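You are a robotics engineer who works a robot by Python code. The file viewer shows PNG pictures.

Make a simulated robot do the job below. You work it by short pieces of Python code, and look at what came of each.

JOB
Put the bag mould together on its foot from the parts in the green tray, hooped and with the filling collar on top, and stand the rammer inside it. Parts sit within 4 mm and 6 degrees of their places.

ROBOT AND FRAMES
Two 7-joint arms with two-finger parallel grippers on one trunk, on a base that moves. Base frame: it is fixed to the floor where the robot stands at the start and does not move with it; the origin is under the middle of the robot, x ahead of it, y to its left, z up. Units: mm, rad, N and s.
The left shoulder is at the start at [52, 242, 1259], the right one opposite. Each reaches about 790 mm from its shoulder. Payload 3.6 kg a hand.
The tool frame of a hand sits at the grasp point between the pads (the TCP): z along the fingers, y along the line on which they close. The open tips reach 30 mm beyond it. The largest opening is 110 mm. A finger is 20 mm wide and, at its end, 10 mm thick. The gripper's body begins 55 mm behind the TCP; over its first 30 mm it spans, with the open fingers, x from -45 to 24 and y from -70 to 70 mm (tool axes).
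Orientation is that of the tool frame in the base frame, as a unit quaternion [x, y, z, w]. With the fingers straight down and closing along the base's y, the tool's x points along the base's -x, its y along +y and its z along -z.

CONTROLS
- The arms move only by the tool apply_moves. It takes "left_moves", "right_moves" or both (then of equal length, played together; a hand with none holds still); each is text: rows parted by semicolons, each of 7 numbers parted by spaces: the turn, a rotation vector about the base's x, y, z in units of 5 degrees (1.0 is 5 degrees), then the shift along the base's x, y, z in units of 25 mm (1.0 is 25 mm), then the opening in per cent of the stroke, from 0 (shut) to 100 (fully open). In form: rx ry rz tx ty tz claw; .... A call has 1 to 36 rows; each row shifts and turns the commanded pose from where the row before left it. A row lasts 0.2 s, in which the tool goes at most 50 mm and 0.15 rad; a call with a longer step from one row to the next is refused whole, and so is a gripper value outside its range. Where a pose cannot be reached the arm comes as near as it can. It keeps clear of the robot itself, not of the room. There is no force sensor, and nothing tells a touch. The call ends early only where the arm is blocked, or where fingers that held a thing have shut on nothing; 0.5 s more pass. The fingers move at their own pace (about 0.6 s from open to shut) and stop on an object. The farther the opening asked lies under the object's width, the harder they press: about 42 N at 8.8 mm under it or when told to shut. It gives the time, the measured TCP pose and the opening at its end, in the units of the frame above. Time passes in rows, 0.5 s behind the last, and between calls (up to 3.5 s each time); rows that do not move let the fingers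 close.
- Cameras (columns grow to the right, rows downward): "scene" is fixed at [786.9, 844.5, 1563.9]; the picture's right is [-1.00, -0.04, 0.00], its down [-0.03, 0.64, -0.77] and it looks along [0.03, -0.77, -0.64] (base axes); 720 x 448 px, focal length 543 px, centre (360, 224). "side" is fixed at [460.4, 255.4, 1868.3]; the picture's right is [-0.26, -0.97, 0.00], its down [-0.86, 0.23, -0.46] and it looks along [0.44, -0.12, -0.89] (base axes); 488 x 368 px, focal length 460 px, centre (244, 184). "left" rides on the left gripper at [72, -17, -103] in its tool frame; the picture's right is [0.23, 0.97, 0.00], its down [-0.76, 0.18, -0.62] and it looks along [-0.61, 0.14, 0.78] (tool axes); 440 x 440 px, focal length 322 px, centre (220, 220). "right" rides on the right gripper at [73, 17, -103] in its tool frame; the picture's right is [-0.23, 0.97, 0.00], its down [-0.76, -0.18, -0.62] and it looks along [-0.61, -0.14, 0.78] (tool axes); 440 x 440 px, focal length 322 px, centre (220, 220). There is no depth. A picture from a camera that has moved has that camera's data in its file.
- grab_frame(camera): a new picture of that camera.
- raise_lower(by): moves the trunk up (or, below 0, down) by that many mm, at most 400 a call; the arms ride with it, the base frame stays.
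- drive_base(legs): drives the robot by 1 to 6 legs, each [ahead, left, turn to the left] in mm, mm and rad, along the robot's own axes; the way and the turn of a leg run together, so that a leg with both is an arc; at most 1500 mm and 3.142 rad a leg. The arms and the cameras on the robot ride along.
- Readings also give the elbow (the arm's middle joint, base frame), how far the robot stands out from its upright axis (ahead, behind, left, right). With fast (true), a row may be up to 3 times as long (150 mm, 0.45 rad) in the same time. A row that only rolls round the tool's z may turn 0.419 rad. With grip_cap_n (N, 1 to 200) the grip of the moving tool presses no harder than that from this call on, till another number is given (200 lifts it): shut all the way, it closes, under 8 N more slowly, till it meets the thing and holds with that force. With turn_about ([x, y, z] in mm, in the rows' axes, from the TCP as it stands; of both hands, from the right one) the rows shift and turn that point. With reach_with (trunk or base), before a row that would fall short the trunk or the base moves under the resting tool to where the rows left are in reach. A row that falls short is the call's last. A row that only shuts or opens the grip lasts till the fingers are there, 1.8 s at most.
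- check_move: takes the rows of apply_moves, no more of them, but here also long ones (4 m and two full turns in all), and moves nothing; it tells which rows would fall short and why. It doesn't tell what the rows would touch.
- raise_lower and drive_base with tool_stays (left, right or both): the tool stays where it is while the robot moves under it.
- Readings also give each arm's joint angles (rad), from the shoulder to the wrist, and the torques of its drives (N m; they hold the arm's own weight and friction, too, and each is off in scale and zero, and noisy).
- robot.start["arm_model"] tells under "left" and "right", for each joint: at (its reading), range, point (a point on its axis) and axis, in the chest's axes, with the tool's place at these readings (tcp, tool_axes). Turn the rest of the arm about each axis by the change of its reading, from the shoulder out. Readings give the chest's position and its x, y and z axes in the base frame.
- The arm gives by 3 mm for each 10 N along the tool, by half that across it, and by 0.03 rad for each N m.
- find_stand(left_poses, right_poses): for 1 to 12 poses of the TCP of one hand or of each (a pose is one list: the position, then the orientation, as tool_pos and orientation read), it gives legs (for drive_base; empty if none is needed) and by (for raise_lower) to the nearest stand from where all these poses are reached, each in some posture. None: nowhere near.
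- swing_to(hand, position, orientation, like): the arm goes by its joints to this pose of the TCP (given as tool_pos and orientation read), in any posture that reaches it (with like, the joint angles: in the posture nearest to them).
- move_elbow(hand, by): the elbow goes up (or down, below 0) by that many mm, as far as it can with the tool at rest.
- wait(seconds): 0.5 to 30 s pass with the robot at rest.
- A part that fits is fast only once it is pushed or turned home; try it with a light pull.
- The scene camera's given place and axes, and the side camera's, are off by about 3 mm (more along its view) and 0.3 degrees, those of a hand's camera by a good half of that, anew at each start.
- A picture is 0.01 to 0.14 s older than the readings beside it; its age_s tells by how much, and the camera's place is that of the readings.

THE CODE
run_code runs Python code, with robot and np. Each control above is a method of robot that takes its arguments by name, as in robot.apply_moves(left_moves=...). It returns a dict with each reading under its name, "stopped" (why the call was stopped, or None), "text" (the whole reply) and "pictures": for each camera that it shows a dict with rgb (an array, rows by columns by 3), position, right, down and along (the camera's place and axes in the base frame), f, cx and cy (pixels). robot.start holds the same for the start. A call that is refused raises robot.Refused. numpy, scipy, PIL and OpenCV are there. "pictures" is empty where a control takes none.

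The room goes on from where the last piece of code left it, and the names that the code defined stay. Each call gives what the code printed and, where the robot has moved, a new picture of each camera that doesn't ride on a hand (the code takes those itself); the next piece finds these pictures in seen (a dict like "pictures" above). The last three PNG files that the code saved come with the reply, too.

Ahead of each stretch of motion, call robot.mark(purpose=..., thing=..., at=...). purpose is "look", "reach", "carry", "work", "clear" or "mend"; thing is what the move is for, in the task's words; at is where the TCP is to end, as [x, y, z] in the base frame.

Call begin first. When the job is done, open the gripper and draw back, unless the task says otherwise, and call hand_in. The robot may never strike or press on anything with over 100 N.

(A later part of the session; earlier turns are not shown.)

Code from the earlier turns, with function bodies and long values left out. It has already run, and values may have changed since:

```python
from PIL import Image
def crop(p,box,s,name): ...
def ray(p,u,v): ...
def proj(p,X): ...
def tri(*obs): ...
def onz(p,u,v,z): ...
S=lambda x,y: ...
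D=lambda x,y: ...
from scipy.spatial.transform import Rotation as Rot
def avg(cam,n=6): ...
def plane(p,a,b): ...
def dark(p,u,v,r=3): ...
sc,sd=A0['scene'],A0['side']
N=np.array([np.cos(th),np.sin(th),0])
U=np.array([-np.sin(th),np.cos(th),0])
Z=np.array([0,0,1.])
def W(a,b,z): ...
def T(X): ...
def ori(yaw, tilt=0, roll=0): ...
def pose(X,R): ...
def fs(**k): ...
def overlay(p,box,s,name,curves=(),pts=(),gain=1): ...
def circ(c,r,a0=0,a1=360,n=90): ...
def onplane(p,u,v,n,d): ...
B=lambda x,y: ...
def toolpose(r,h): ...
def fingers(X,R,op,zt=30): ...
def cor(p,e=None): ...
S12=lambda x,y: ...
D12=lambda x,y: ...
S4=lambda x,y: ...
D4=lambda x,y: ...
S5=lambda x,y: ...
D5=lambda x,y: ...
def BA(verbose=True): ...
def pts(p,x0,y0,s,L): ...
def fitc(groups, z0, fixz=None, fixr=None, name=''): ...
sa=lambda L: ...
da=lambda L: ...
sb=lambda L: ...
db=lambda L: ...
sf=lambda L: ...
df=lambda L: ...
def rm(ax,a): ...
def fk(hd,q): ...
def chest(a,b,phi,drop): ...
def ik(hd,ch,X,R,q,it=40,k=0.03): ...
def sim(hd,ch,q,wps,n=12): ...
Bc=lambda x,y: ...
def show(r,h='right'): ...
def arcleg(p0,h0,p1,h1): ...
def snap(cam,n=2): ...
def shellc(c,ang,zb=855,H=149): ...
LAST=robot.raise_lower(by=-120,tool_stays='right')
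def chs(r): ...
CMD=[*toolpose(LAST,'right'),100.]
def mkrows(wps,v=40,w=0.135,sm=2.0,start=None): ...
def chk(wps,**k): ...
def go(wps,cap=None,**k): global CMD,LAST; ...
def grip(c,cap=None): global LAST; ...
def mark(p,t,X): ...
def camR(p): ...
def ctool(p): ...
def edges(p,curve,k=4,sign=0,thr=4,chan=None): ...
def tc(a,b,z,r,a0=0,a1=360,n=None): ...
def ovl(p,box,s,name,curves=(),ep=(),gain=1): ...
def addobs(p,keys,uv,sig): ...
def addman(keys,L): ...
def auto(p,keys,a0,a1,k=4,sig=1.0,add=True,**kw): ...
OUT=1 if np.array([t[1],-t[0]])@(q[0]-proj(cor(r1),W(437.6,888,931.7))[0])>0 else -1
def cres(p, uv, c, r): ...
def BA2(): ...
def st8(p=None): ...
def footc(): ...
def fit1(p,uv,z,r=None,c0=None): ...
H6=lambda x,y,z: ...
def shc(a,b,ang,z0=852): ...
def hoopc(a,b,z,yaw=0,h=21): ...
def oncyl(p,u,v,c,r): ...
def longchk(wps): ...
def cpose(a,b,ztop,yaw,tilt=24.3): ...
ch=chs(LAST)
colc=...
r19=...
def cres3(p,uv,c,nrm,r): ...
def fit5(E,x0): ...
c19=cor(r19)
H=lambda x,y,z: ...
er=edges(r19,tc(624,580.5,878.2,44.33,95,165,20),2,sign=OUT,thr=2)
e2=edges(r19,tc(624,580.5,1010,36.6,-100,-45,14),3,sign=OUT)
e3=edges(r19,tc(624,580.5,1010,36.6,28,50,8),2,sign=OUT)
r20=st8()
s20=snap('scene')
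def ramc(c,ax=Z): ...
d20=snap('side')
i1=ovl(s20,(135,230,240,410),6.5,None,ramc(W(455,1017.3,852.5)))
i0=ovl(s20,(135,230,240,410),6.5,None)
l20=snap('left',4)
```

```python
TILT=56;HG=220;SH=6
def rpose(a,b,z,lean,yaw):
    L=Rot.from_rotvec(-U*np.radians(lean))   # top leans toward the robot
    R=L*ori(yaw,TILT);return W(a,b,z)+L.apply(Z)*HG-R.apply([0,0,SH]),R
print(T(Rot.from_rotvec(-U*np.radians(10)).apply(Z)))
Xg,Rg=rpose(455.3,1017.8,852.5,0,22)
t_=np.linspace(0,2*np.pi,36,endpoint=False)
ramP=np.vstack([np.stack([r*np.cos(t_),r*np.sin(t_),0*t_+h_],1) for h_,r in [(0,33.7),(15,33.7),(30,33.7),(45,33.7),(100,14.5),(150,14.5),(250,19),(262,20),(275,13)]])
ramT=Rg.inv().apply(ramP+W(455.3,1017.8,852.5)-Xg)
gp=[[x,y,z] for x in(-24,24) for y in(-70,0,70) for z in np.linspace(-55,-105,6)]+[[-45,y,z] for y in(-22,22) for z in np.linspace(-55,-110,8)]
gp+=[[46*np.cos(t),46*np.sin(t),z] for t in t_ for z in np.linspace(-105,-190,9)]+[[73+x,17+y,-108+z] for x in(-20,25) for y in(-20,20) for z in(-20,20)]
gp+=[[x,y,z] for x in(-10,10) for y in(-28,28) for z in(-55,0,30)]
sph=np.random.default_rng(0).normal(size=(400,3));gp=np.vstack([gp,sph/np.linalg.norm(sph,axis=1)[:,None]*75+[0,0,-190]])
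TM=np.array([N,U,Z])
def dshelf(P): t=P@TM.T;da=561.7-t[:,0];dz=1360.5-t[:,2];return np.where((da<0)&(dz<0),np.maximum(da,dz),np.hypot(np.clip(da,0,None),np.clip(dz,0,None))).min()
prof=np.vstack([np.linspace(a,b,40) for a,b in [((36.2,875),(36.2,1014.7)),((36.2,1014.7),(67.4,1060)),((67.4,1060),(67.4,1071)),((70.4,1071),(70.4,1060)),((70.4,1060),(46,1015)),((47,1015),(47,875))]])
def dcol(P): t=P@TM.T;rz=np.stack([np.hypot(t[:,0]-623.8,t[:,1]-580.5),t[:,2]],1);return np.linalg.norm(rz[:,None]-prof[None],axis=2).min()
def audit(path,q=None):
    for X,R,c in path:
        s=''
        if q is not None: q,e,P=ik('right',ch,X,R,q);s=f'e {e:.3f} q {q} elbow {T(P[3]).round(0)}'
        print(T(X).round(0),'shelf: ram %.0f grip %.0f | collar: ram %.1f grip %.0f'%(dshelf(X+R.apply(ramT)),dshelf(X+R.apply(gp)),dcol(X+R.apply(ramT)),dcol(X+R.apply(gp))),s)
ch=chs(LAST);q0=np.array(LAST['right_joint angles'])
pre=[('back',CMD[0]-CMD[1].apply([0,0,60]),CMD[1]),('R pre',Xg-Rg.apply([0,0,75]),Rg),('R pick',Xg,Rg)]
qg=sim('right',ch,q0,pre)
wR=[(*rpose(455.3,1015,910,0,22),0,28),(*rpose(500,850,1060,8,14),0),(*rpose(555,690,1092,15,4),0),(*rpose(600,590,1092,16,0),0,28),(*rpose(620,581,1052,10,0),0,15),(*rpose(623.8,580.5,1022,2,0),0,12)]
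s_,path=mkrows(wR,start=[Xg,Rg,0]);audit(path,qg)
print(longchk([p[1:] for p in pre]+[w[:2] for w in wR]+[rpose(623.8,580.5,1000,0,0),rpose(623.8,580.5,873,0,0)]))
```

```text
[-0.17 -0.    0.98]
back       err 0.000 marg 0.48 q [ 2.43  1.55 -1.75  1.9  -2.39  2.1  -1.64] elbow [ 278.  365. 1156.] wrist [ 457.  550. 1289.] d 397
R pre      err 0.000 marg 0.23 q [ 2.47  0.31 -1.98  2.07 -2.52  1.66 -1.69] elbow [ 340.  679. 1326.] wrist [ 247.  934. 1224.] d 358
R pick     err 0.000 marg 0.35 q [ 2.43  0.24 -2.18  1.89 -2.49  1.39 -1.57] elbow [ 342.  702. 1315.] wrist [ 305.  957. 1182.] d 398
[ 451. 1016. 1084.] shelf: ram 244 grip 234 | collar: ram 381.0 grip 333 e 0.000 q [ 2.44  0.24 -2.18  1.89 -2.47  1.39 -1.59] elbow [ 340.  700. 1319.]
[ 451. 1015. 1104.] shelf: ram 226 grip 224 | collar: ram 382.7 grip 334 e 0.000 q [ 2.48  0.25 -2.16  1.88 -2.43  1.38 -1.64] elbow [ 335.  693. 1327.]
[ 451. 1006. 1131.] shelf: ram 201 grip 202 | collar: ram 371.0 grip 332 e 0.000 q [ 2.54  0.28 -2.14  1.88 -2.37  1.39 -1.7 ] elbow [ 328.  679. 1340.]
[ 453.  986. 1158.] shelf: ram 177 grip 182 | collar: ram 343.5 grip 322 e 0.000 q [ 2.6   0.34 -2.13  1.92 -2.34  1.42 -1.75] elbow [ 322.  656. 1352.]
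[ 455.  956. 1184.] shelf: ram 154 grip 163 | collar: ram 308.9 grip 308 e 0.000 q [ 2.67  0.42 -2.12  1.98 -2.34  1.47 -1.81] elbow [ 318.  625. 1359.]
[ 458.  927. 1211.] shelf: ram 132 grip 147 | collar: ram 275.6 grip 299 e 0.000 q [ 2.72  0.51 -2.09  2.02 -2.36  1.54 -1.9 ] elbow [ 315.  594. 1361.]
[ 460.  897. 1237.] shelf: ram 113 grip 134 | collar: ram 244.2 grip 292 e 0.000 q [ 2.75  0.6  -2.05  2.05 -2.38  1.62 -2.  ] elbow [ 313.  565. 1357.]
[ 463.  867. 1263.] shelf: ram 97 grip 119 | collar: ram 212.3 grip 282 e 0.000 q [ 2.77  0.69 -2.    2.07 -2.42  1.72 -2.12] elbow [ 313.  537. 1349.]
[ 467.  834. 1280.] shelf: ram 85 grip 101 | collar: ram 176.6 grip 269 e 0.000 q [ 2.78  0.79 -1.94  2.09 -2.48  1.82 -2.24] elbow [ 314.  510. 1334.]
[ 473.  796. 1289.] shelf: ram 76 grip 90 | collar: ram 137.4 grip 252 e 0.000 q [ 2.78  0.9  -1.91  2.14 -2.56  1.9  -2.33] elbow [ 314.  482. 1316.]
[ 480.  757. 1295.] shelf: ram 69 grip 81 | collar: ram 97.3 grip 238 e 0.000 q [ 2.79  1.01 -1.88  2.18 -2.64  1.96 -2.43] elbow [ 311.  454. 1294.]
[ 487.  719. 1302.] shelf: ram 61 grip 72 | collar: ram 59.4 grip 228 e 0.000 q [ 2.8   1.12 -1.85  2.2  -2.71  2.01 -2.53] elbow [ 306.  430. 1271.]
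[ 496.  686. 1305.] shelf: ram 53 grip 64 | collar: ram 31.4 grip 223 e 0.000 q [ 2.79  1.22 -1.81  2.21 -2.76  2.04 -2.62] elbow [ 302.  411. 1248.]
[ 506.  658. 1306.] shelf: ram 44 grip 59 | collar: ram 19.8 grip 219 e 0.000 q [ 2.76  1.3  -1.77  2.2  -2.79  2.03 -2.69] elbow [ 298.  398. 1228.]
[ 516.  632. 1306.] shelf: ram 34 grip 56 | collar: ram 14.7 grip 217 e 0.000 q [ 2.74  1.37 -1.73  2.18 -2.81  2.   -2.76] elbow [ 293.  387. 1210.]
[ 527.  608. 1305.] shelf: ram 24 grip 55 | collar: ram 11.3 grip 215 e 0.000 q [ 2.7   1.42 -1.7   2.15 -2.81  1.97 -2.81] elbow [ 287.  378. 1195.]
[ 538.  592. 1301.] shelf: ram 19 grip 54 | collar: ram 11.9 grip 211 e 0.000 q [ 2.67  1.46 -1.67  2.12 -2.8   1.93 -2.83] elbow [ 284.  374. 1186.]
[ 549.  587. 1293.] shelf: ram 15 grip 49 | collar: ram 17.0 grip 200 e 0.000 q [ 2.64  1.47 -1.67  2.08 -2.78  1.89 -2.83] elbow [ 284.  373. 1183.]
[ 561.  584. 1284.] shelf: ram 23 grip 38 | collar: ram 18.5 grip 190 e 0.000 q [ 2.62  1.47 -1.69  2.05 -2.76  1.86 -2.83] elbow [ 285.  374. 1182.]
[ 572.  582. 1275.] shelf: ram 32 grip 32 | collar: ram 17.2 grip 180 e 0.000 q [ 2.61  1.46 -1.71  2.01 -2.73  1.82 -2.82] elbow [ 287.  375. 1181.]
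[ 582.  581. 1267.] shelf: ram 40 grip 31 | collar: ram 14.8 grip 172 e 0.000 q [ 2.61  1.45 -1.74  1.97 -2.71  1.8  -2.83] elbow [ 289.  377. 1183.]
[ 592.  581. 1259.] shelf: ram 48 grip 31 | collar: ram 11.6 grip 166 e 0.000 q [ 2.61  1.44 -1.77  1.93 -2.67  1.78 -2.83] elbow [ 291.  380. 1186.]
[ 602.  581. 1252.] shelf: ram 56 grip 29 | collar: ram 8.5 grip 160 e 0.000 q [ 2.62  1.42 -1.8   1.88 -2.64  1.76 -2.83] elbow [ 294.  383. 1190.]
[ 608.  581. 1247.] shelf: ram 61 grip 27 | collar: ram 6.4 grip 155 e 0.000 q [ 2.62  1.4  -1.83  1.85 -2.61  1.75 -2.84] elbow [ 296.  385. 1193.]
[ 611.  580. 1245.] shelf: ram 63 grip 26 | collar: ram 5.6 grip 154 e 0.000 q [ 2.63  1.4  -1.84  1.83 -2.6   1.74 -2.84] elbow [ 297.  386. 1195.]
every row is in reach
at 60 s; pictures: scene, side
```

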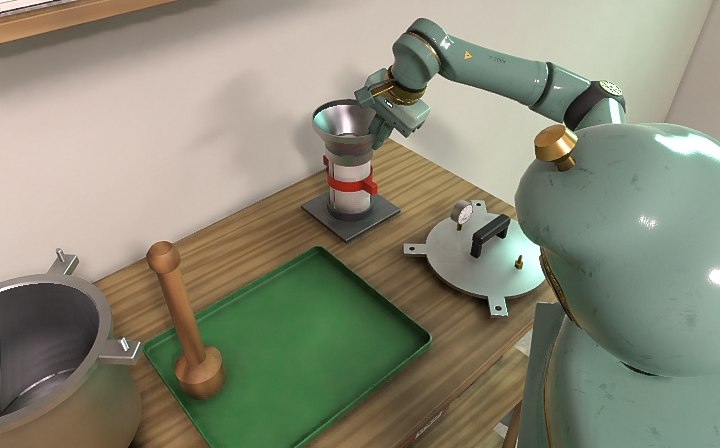

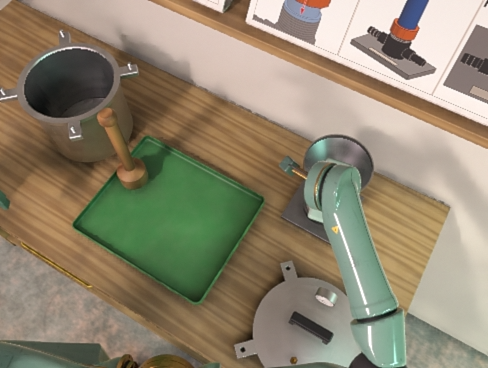

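```python
n1,d1=plane(cor(sc),(0,43.7),(177.5,0.5)); n2,d2=plane(cor(sd),(148.7,0),(488,149))
print('shelf',T(np.linalg.solve(np.array([n1,n2,U]),[d1,d2,590])))
Xe,Re=cpose(625.7,580.2,1069.5,10)
mark('clear','filling collar',Xe-Re.apply([0,0,65]))
LAST=robot.apply_moves(right_moves=f'0 0 0 0 0 {3.5/25} 0; 0 0 0 0 0 0 30');CMD=[Xe,Re,30];show(LAST)
Xg,Rg=rpose(455.3+1.7,1017.8,852.5,0,22)
w=[(Xe-Re.apply([0,0,68]),Re,30,26),(Xg-Rg.apply([0,0,85])-U*25,Rg,60),(Xg-Rg.apply([0,0,62]),Rg,60,20)]
s_,path=mkrows(w,w=0.145);print(min(dshelf(X+R.apply(gp)) for X,R,c in path),[round(dcol(X+R.apply(gp))) for X,R,c in path[:9]])
mark('reach','rammer',Xg)
if go(w,w=0.145):
    r21=st8();X,R=r21['ct'];s21=snap('scene');d21=snap('side')
    ovl(r21,(0,0,440,300),3,'a.png',[np.array([W(455.3,1017.8,z)+s*14.5*Rg.apply([0,1,0]) for z in (950,1100)]) for s in(-1,1)]+fingers(X,R,r21['op'],29.8))
    ovl(d21,(285,125,385,250),8,'b.png',colc(623.8,580.5,1071))
```

```text
shelf [ 561.31  590.   1362.11]
t 61.1 stopped None | TCP [ 556.83  568.84 1063.5 ] open 33.4 q [2.342, 1.553, -1.827, 1.881, -2.316, 1.864, -1.517] elbow [ 278.65  368.44 1148.1 ] tq [7.0, -7.48, 5.75, -1.45, -0.33, -0.07, -0.15]
   tool axes (table frame) [[-0.176, 0.984, 0.001], [0.898, 0.16, 0.411], [0.404, 0.073, -0.912]]
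53.447951963558204 [24, 24, 27, 35, 42, 50, 71, 91, 114]
t 65.4 stopped None | TCP [ 401.98  996.69 1110.4 ] open 65.3 q [2.367, 0.342, -1.916, 2.044, -2.615, 1.742, -1.78] elbow [ 355.76  678.63 1300.7 ] tq [12.62, 2.22, 4.58, -3.36, -0.96, -0.04, -0.09]
   tool axes (table frame) [[-0.519, -0.209, -0.829], [-0.374, 0.928, -0.0], [0.769, 0.309, -0.56]]
   rows 20 miss [-2.75  0.01 -0.13] [-0.04  0.02 -0.06] chest z 1140.9
   true tool [ 402.88  996.45 1111.43] cmd-true [ 1.85  0.23 -0.9 ] rot cmd-true [ 0.12 -0.22  0.09]
at 65 s; pictures: scene, side, a.png, b.png
```

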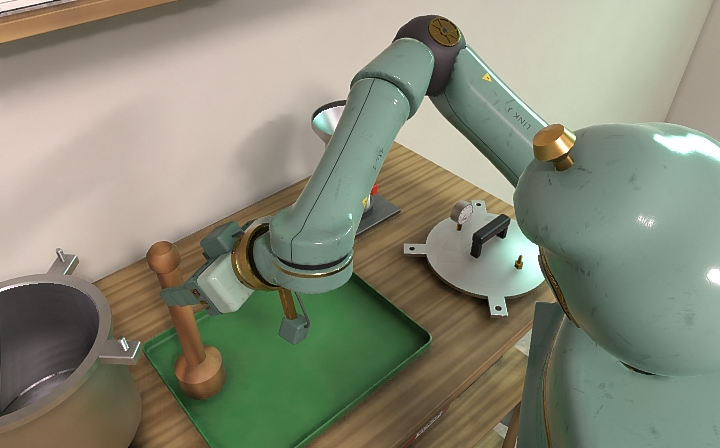

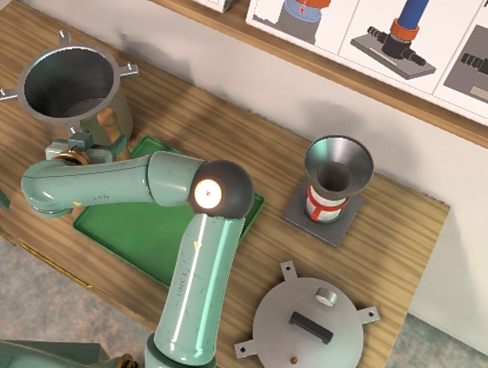

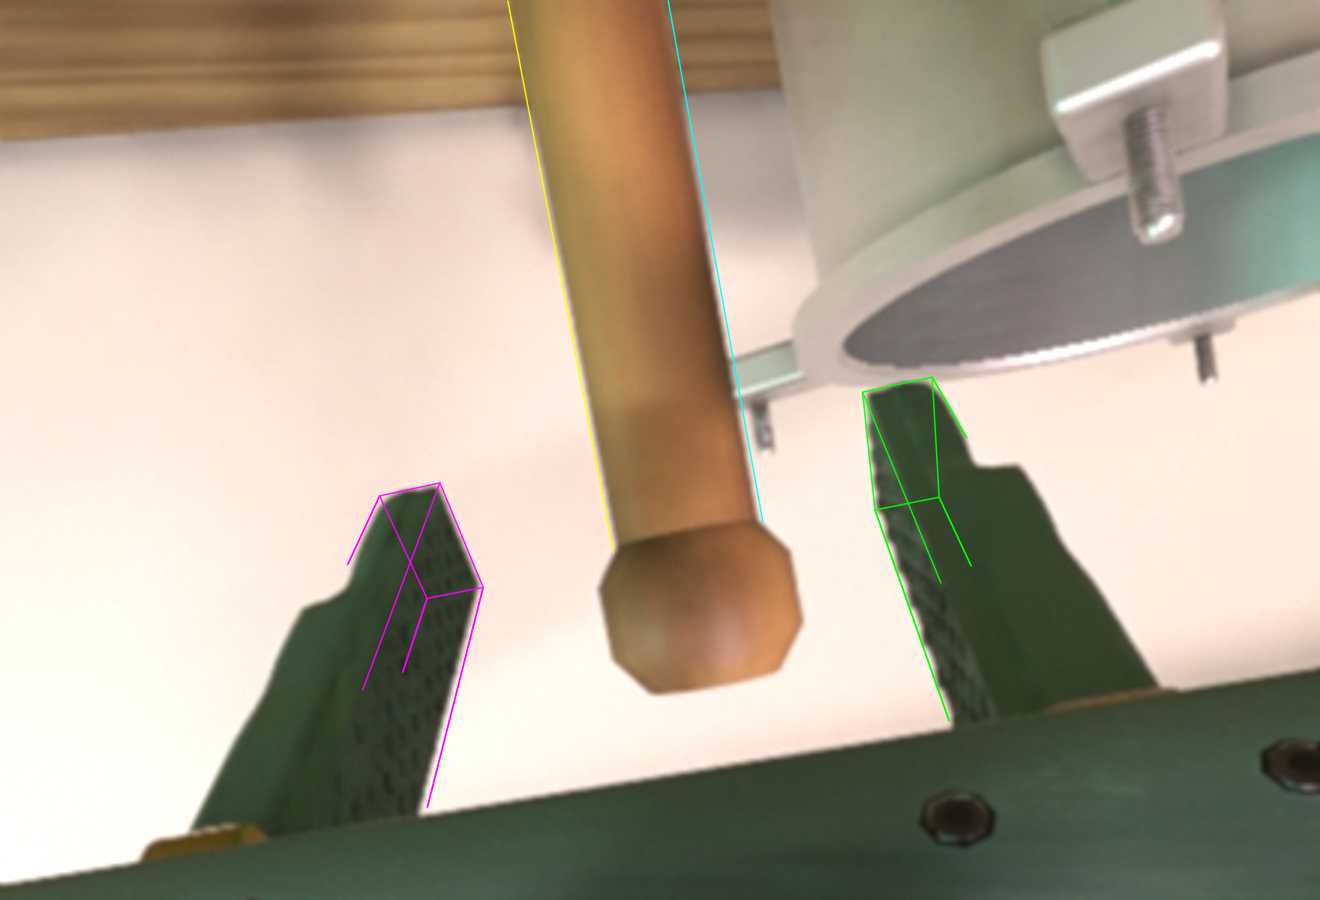

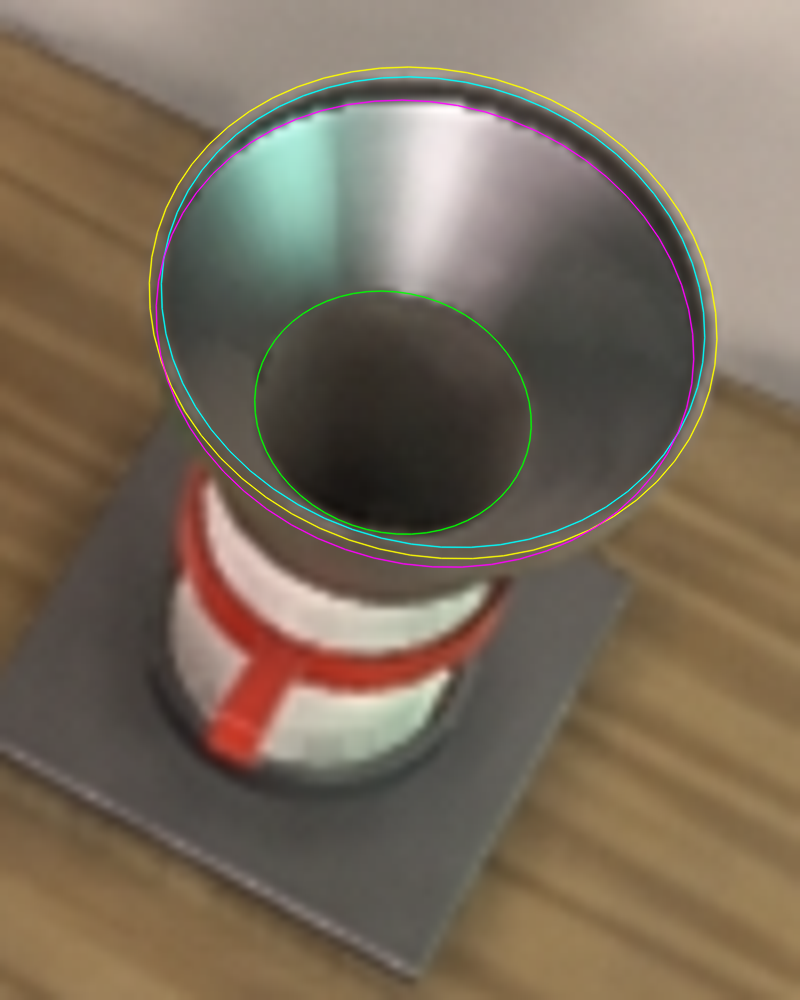

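```python
go([(Xg,Rg,52,24)],sm=1.5)
grip(0)
r22=st8();X,R=r22['ct'];s22=snap('scene')
ovl(r22,(0,0,440,300),2.5,'a.png',[np.array([W(455.3,1017.8,z)+s*14*Rg.apply([0,1,0]) for z in (950,1100)]) for s in(-1,1)])
ovl(s22,(135,230,240,410),5,'b.png',ramc(W(455.3,1017.8,852.5))[:2])
ch=chs(LAST)
wR=[(*rpose(457,1015,910,0,22),0,26),(*rpose(500,850,1060,8,14),0),(*rpose(555,690,1092,15,5),0),(*rpose(602,592,1091,18,1),0,26),(*rpose(621,581,1054,11,0),0,14),(*rpose(625.3,580.3,1030,3,0),0,12)]
s_,path=mkrows(wR);audit([(X-N*1.7,R,c) for X,R,c in path][10:]);chk(wR);
```

```text
t 66.8 stopped None | TCP [ 450.77 1017.56 1078.1 ] open 58.5 q [2.274, 0.323, -2.002, 1.895, -2.66, 1.587, -1.752] elbow [ 366.14  692.25 1275.5 ] tq [13.37, 2.62, 4.67, -2.97, -0.96, -0.08, -0.05]
   tool axes (table frame) [[-0.517, -0.207, -0.831], [-0.375, 0.927, 0.002], [0.77, 0.312, -0.556]]
   rows 5 miss [-1.62  1.62  2.24] [ 0.19 -0.13 -0.  ] chest z 1141.6
t 67.6 stopped None | TCP [ 450.79 1016.57 1077.  ] open 26.4 q [2.274, 0.323, -2.002, 1.895, -2.66, 1.585, -1.752] elbow [ 368.22  690.23 1274.2 ] tq [14.9, 1.86, 5.42, -2.93, -1.18, -0.06, -0.12]
   tool axes (table frame) [[-0.52, -0.207, -0.829], [-0.373, 0.928, 0.002], [0.769, 0.31, -0.559]]
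   true tool [ 450.3  1017.27 1076.59] cmd-true [ 2.08 -1.34 -0.74] rot cmd-true [-0.09 -0.06  0.06]
[ 476.  775. 1293.] shelf: ram 74 grip 86 | collar: ram 116.3 grip 244 
[ 482.  738. 1299.] shelf: ram 67 grip 77 | collar: ram 78.1 grip 233 
[ 489.  702. 1304.] shelf: ram 59 grip 69 | collar: ram 45.0 grip 226 
[ 497.  673. 1305.] shelf: ram 52 grip 63 | collar: ram 25.1 grip 221 
[ 506.  649. 1305.] shelf: ram 45 grip 60 | collar: ram 17.2 grip 217 
[ 514.  625. 1303.] shelf: ram 37 grip 58 | collar: ram 12.3 grip 215 
[ 523.  604. 1302.] shelf: ram 30 grip 58 | collar: ram 9.0 grip 213 
[ 533.  592. 1297.] shelf: ram 25 grip 59 | collar: ram 11.9 grip 207 
[ 544.  588. 1290.] shelf: ram 21 grip 56 | collar: ram 17.1 grip 198 
[ 555.  585. 1283.] shelf: ram 23 grip 45 | collar: ram 18.2 grip 190 
[ 566.  583. 1276.] shelf: ram 30 grip 37 | collar: ram 17.6 grip 182 
[ 577.  581. 1270.] shelf: ram 37 grip 32 | collar: ram 16.0 grip 175 
[ 587.  581. 1264.] shelf: ram 43 grip 30 | collar: ram 13.8 grip 169 
[ 597.  580. 1258.] shelf: ram 49 grip 28 | collar: ram 11.6 grip 165 
[ 604.  580. 1254.] shelf: ram 54 grip 25 | collar: ram 10.1 grip 162 
[ 607.  580. 1253.] shelf: ram 55 grip 24 | collar: ram 9.6 grip 160 
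26 rows: every row is in reach
at 68 s; pictures: scene, side, a.png, b.png
```

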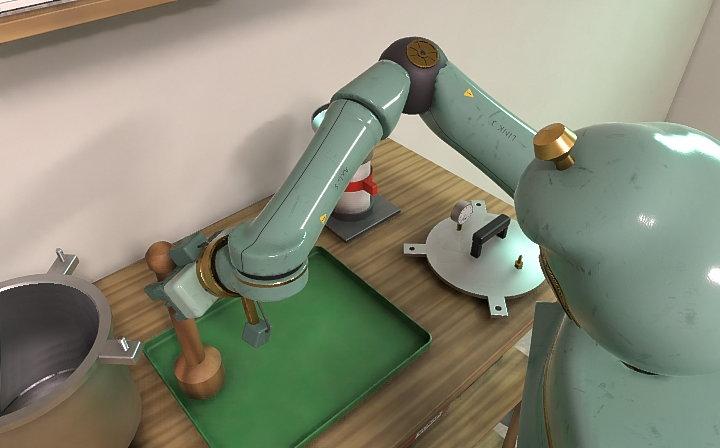

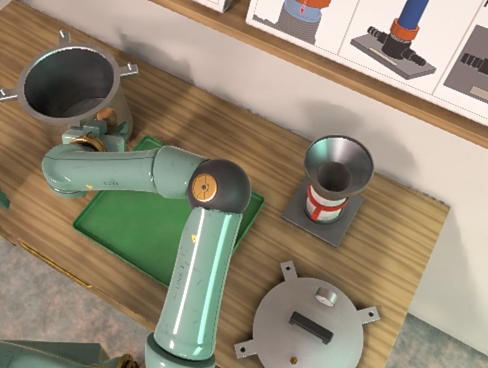

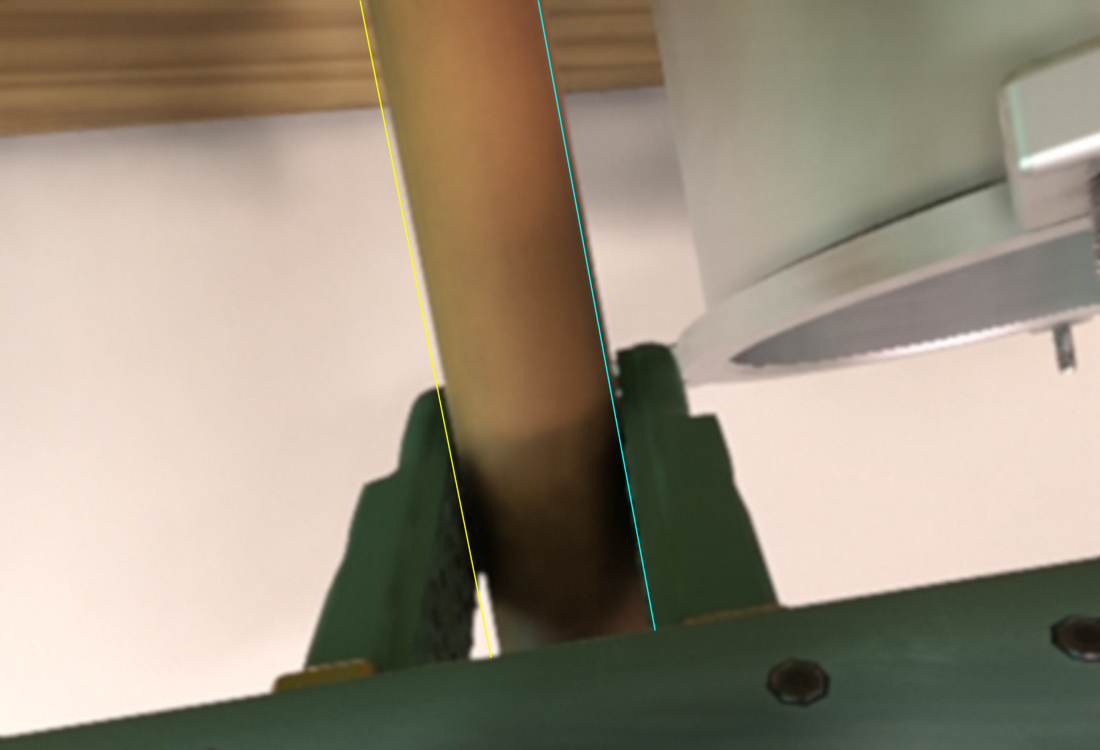

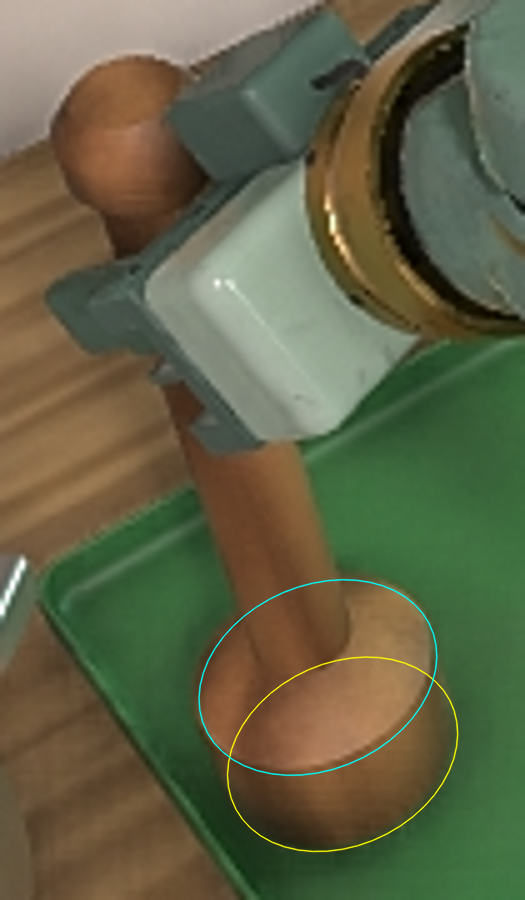

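```python
mark('carry','rammer',rpose(623.8,580.5,874,0,0)[0])
def ramnow(X,R):
    ax=R.apply(Rg.inv().apply(Z));return X+R.apply([0,0,SH])-ax*HG,ax
if go(wR[:2]+[(*rpose(555,690,1095,15,5),0,34)],sm=2.5):
    r23=st8();X,R=r23['ct'];s23=snap('scene');d23=snap('side')
    c,ax=ramnow(X,R);print(T(c),T(ax))
    ovl(s23,(270,0,440,200),6,'a.png',ramc(c,ax)[:2])
    ovl(d23,(220,50,390,250),5,'b.png',ramc(c,ax))
    crop(r23,(0,0,440,300),2.5,'c.png')
```

```text
t 71.3 stopped None | TCP [ 491.22  689.48 1309.  ] open 26.4 q [2.822, 1.21, -1.827, 2.204, -2.733, 2.021, -2.625] elbow [ 299.76  410.89 1252.1 ] tq [7.31, -9.27, 4.83, -3.9, -1.48, -0.84, -0.05]
   tool axes (table frame) [[-0.323, -0.052, -0.945], [-0.088, 0.996, -0.024], [0.942, 0.076, -0.326]]
   rows 16 miss [-1.19 -0.09 -0.46] [-0.09 -0.01  0.24] chest z 1139.3
   true tool [ 492.05  690.16 1310.68] cmd-true [ 0.36 -0.6  -1.22] rot cmd-true [ 0.16 -0.11 -0.07]
[ 554.22  690.09 1096.1 ] [-0.26  0.    0.97]
at 71 s; pictures: scene, side, a.png, b.png, c.png
```

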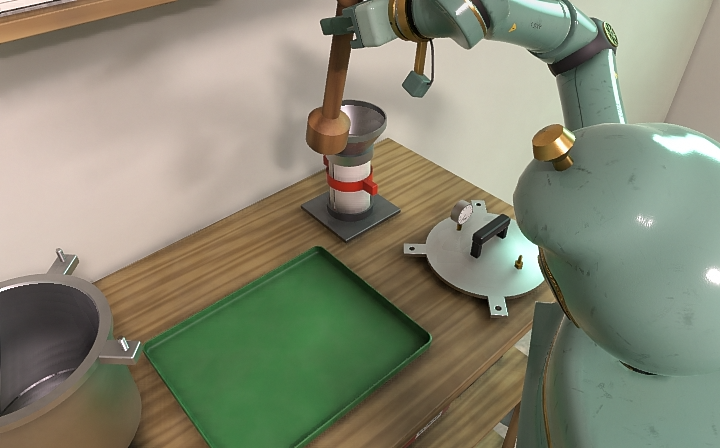

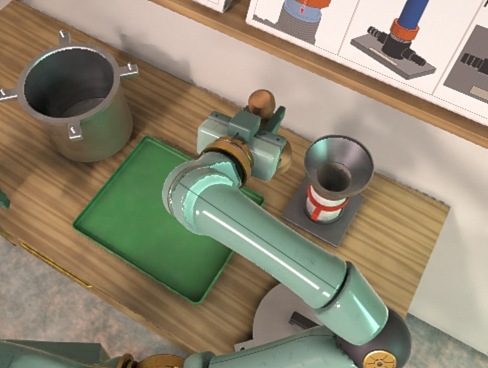

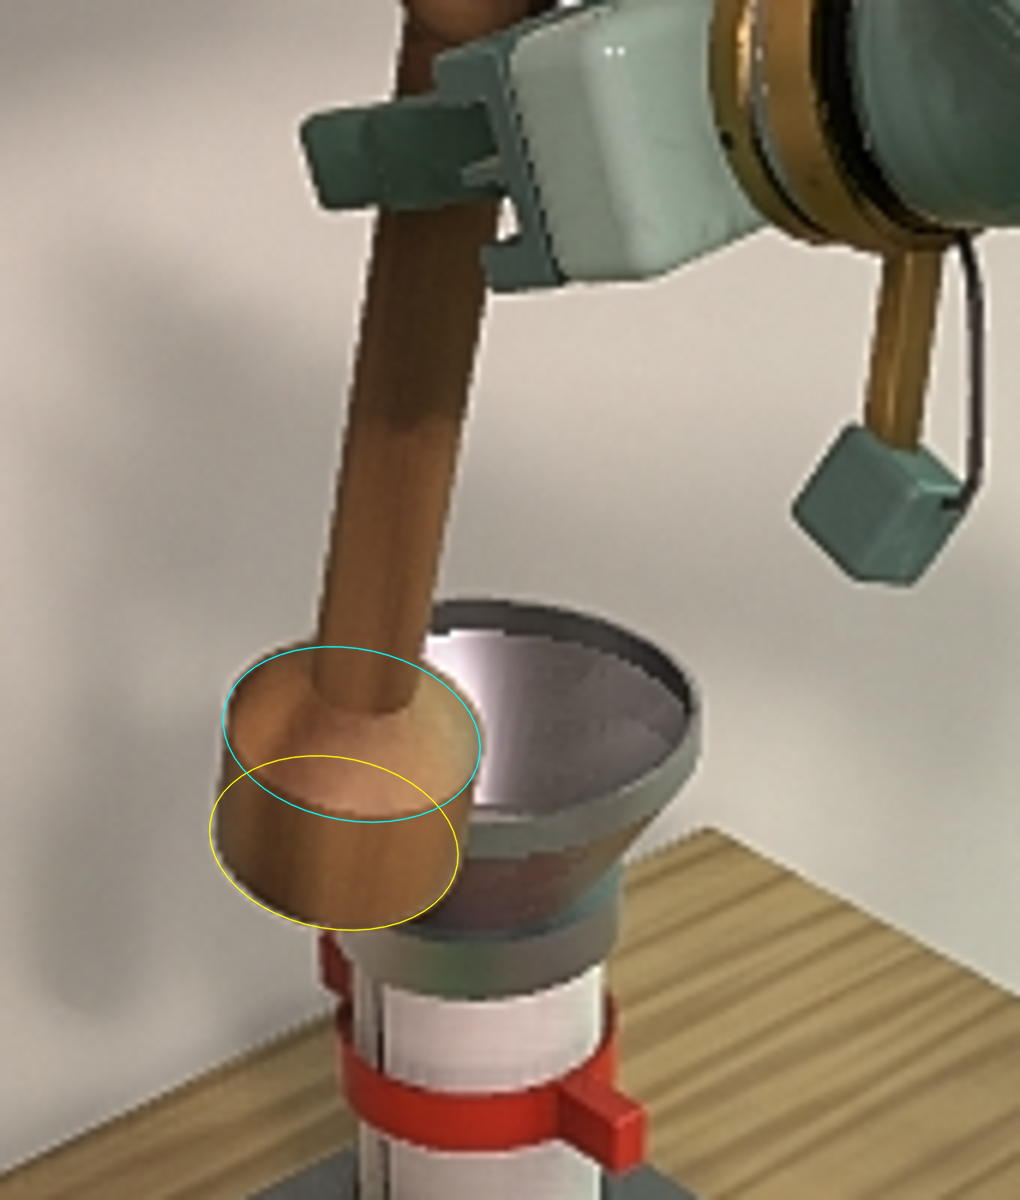

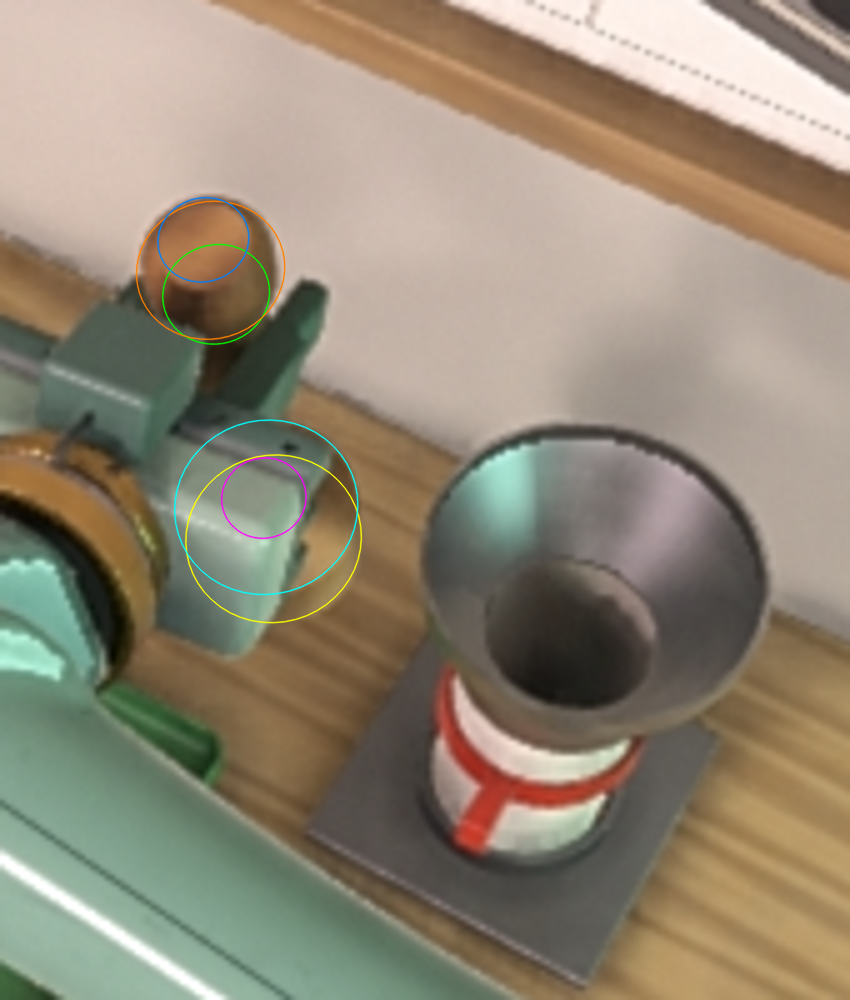

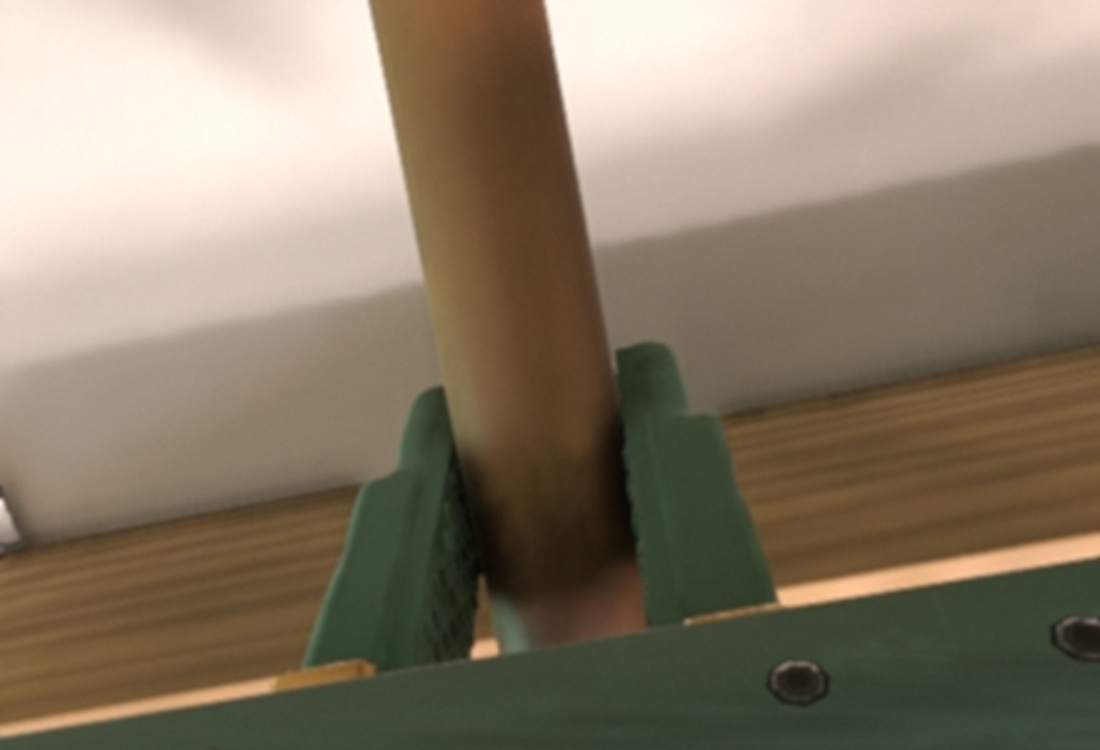

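```python
se=[T(onz(cor(r23),x/2.5,y/2.5,1361.5)) for x,y in[(800,585),(1095,532),(10,722)]];print(se)
if min(s[0] for s in se)>555:
    w=[(*rpose(602,592,1092,18,1),0,24),(*rpose(621,581,1054,11,0),0,14),(*rpose(625.3,580.3,1030,3,0),0,12)]
    if go(w):
        r24=st8();X,R=r24['ct'];s24=snap('scene');d24=snap('side')
        c,ax=ramnow(X,R);print(T(c),T(ax))
        ovl(s24,(290,20,410,170),8,'a.png',ramc(c+ax*3,ax)[1:2]+colc(623.8,580.5,1071)[:1])
        ovl(d24,(270,50,420,250),5,'b.png',ramc(c,ax))
```

```text
[array([ 558.  ,  745.63, 1361.5 ]), array([ 557.93,  819.06, 1361.5 ]), array([ 561.41,  532.45, 1361.5 ])]
t 74.3 stopped None | TCP [ 608.03  581.41 1252.8 ] open 26.4 q [2.601, 1.4, -1.785, 1.843, -2.625, 1.759, -2.852] elbow [ 294.79  387.75 1192.1 ] tq [8.19, -11.1, 5.76, -1.73, -1.12, -0.81, -0.08]
   tool axes (table frame) [[-0.512, -0.0, -0.859], [0.002, 1.0, -0.002], [0.859, -0.002, -0.512]]
   rows 14 miss [-0.62  1.11  0.01] [-0.1  -0.19 -0.11] chest z 1139.7
   true tool [ 608.72  580.42 1252.69] cmd-true [-0.08 -0.12  0.1 ] rot cmd-true [0.12 0.03 0.11]
[ 625.48  579.91 1029.9 ] [-0.05  0.    1.  ]
at 74 s; pictures: scene, side, a.png, b.png
```

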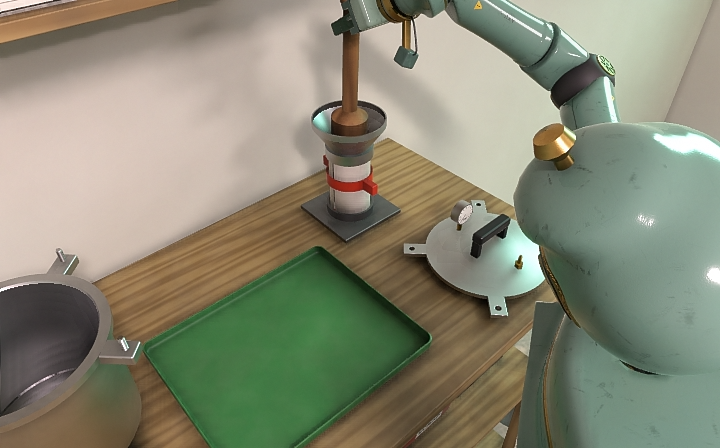

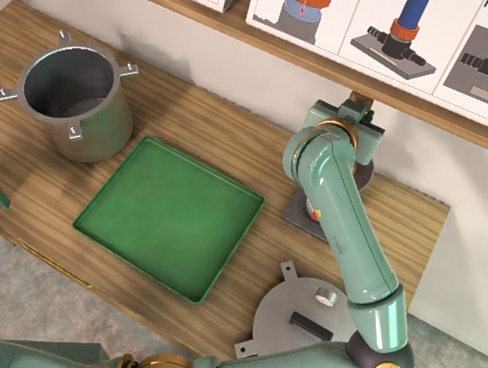

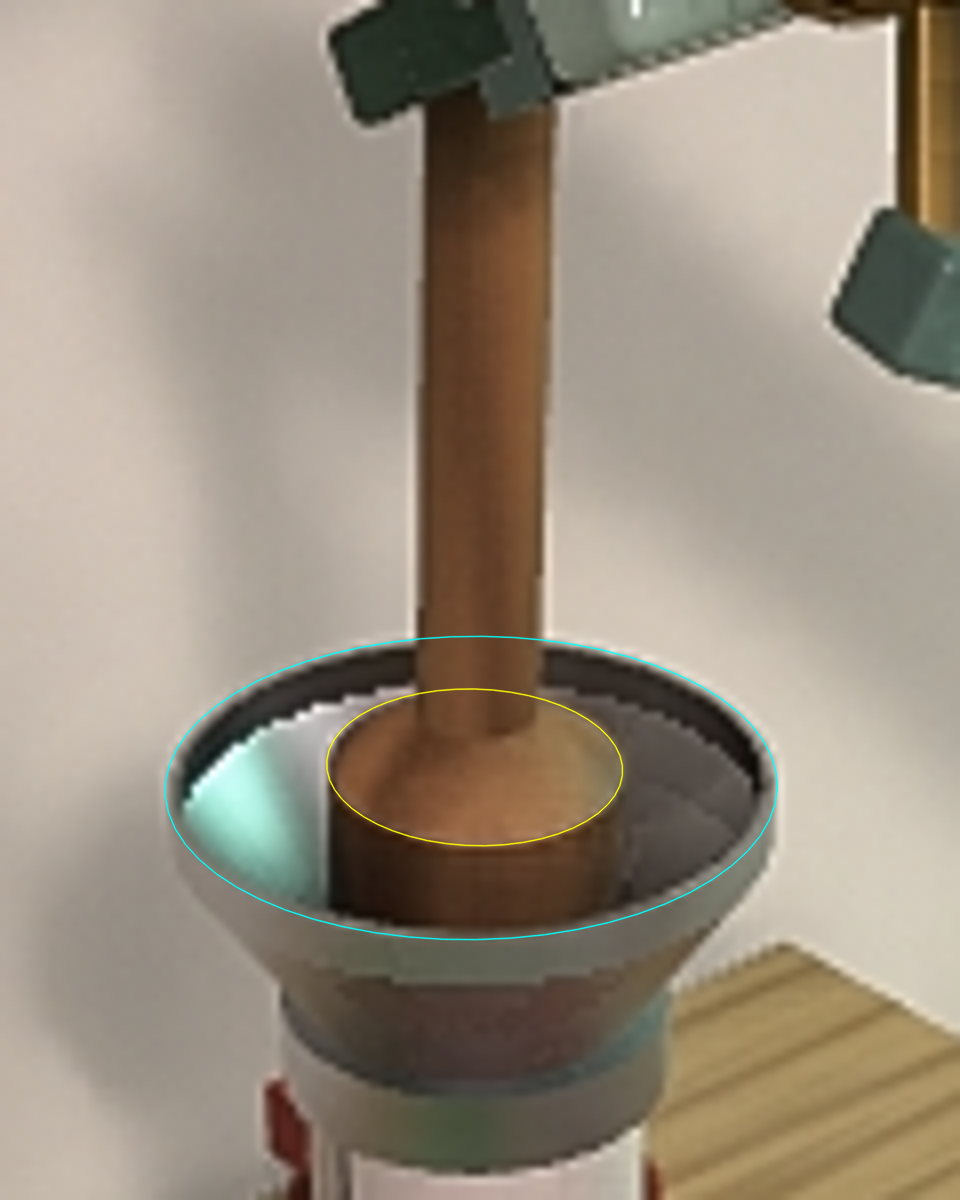

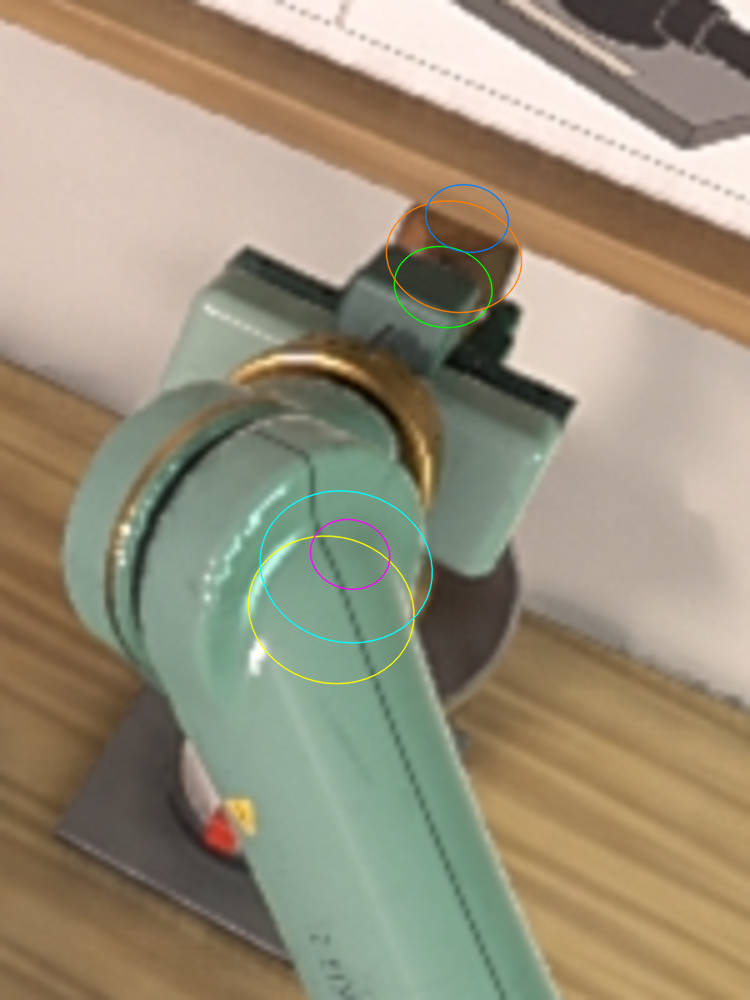

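```python
w=[(*rpose(625.2,580.6,998,0,0),0,10),(*rpose(625.4,580.5,886,0,0),0,17),(*rpose(625.4,580.5,873,0,0),0,5)]
s_,path=mkrows(w,sm=1.5);audit([(X-N*1.5,R,c) for X,R,c in path[:4]+path[-2:]])
if go(w,sm=1.5):
    r25=st8();X,R=r25['ct'];s25=snap('scene')
    c,ax=ramnow(X,R);print(T(c),T(ax))
    ovl(s25,(290,50,440,250),6,'a.png',colc(623.8,580.5,1071)[:1]+ramc(W(623.8,580.5,874.3))[-1:])
    crop(r25,(0,0,440,300),2.5,'c.png')
```

```text
[ 608.  580. 1250.] shelf: ram 58 grip 26 | collar: ram 8.2 grip 158 
[ 611.  580. 1242.] shelf: ram 66 grip 28 | collar: ram 3.9 grip 151 
[ 614.  580. 1233.] shelf: ram 75 grip 32 | collar: ram 2.6 grip 143 
[ 617.  581. 1224.] shelf: ram 85 grip 32 | collar: ram 2.4 grip 133 
[ 619.  580. 1098.] shelf: ram 211 grip 111 | collar: ram 2.4 grip 35 
[ 619.  580. 1096.] shelf: ram 212 grip 112 | collar: ram 2.4 grip 34 
t 77.7 stopped None | TCP [ 618.36  580.74 1096.5 ] open 26.4 q [2.293, 1.562, -1.883, 2.002, -2.702, 1.431, -2.51] elbow [ 275.31  365.27 1144.9 ] tq [7.25, -8.19, 6.55, -1.11, -1.13, -0.64, -0.06]
   tool axes (table frame) [[-0.56, 0.004, -0.829], [0.003, 1.0, 0.003], [0.829, -0.001, -0.56]]
   rows 15 miss [-2.06  0.24  0.14] [ 0.15  0.04 -0.2 ] chest z 1139.7
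   true tool [ 619.07  581.72 1096.12] cmd-true [ 1.35 -1.22  0.24] rot cmd-true [-0.05 -0.06  0.1 ]
[623.82 581.92 872.76] [ 0. -0.  1.]
at 78 s; pictures: scene, side, a.png, c.png
```

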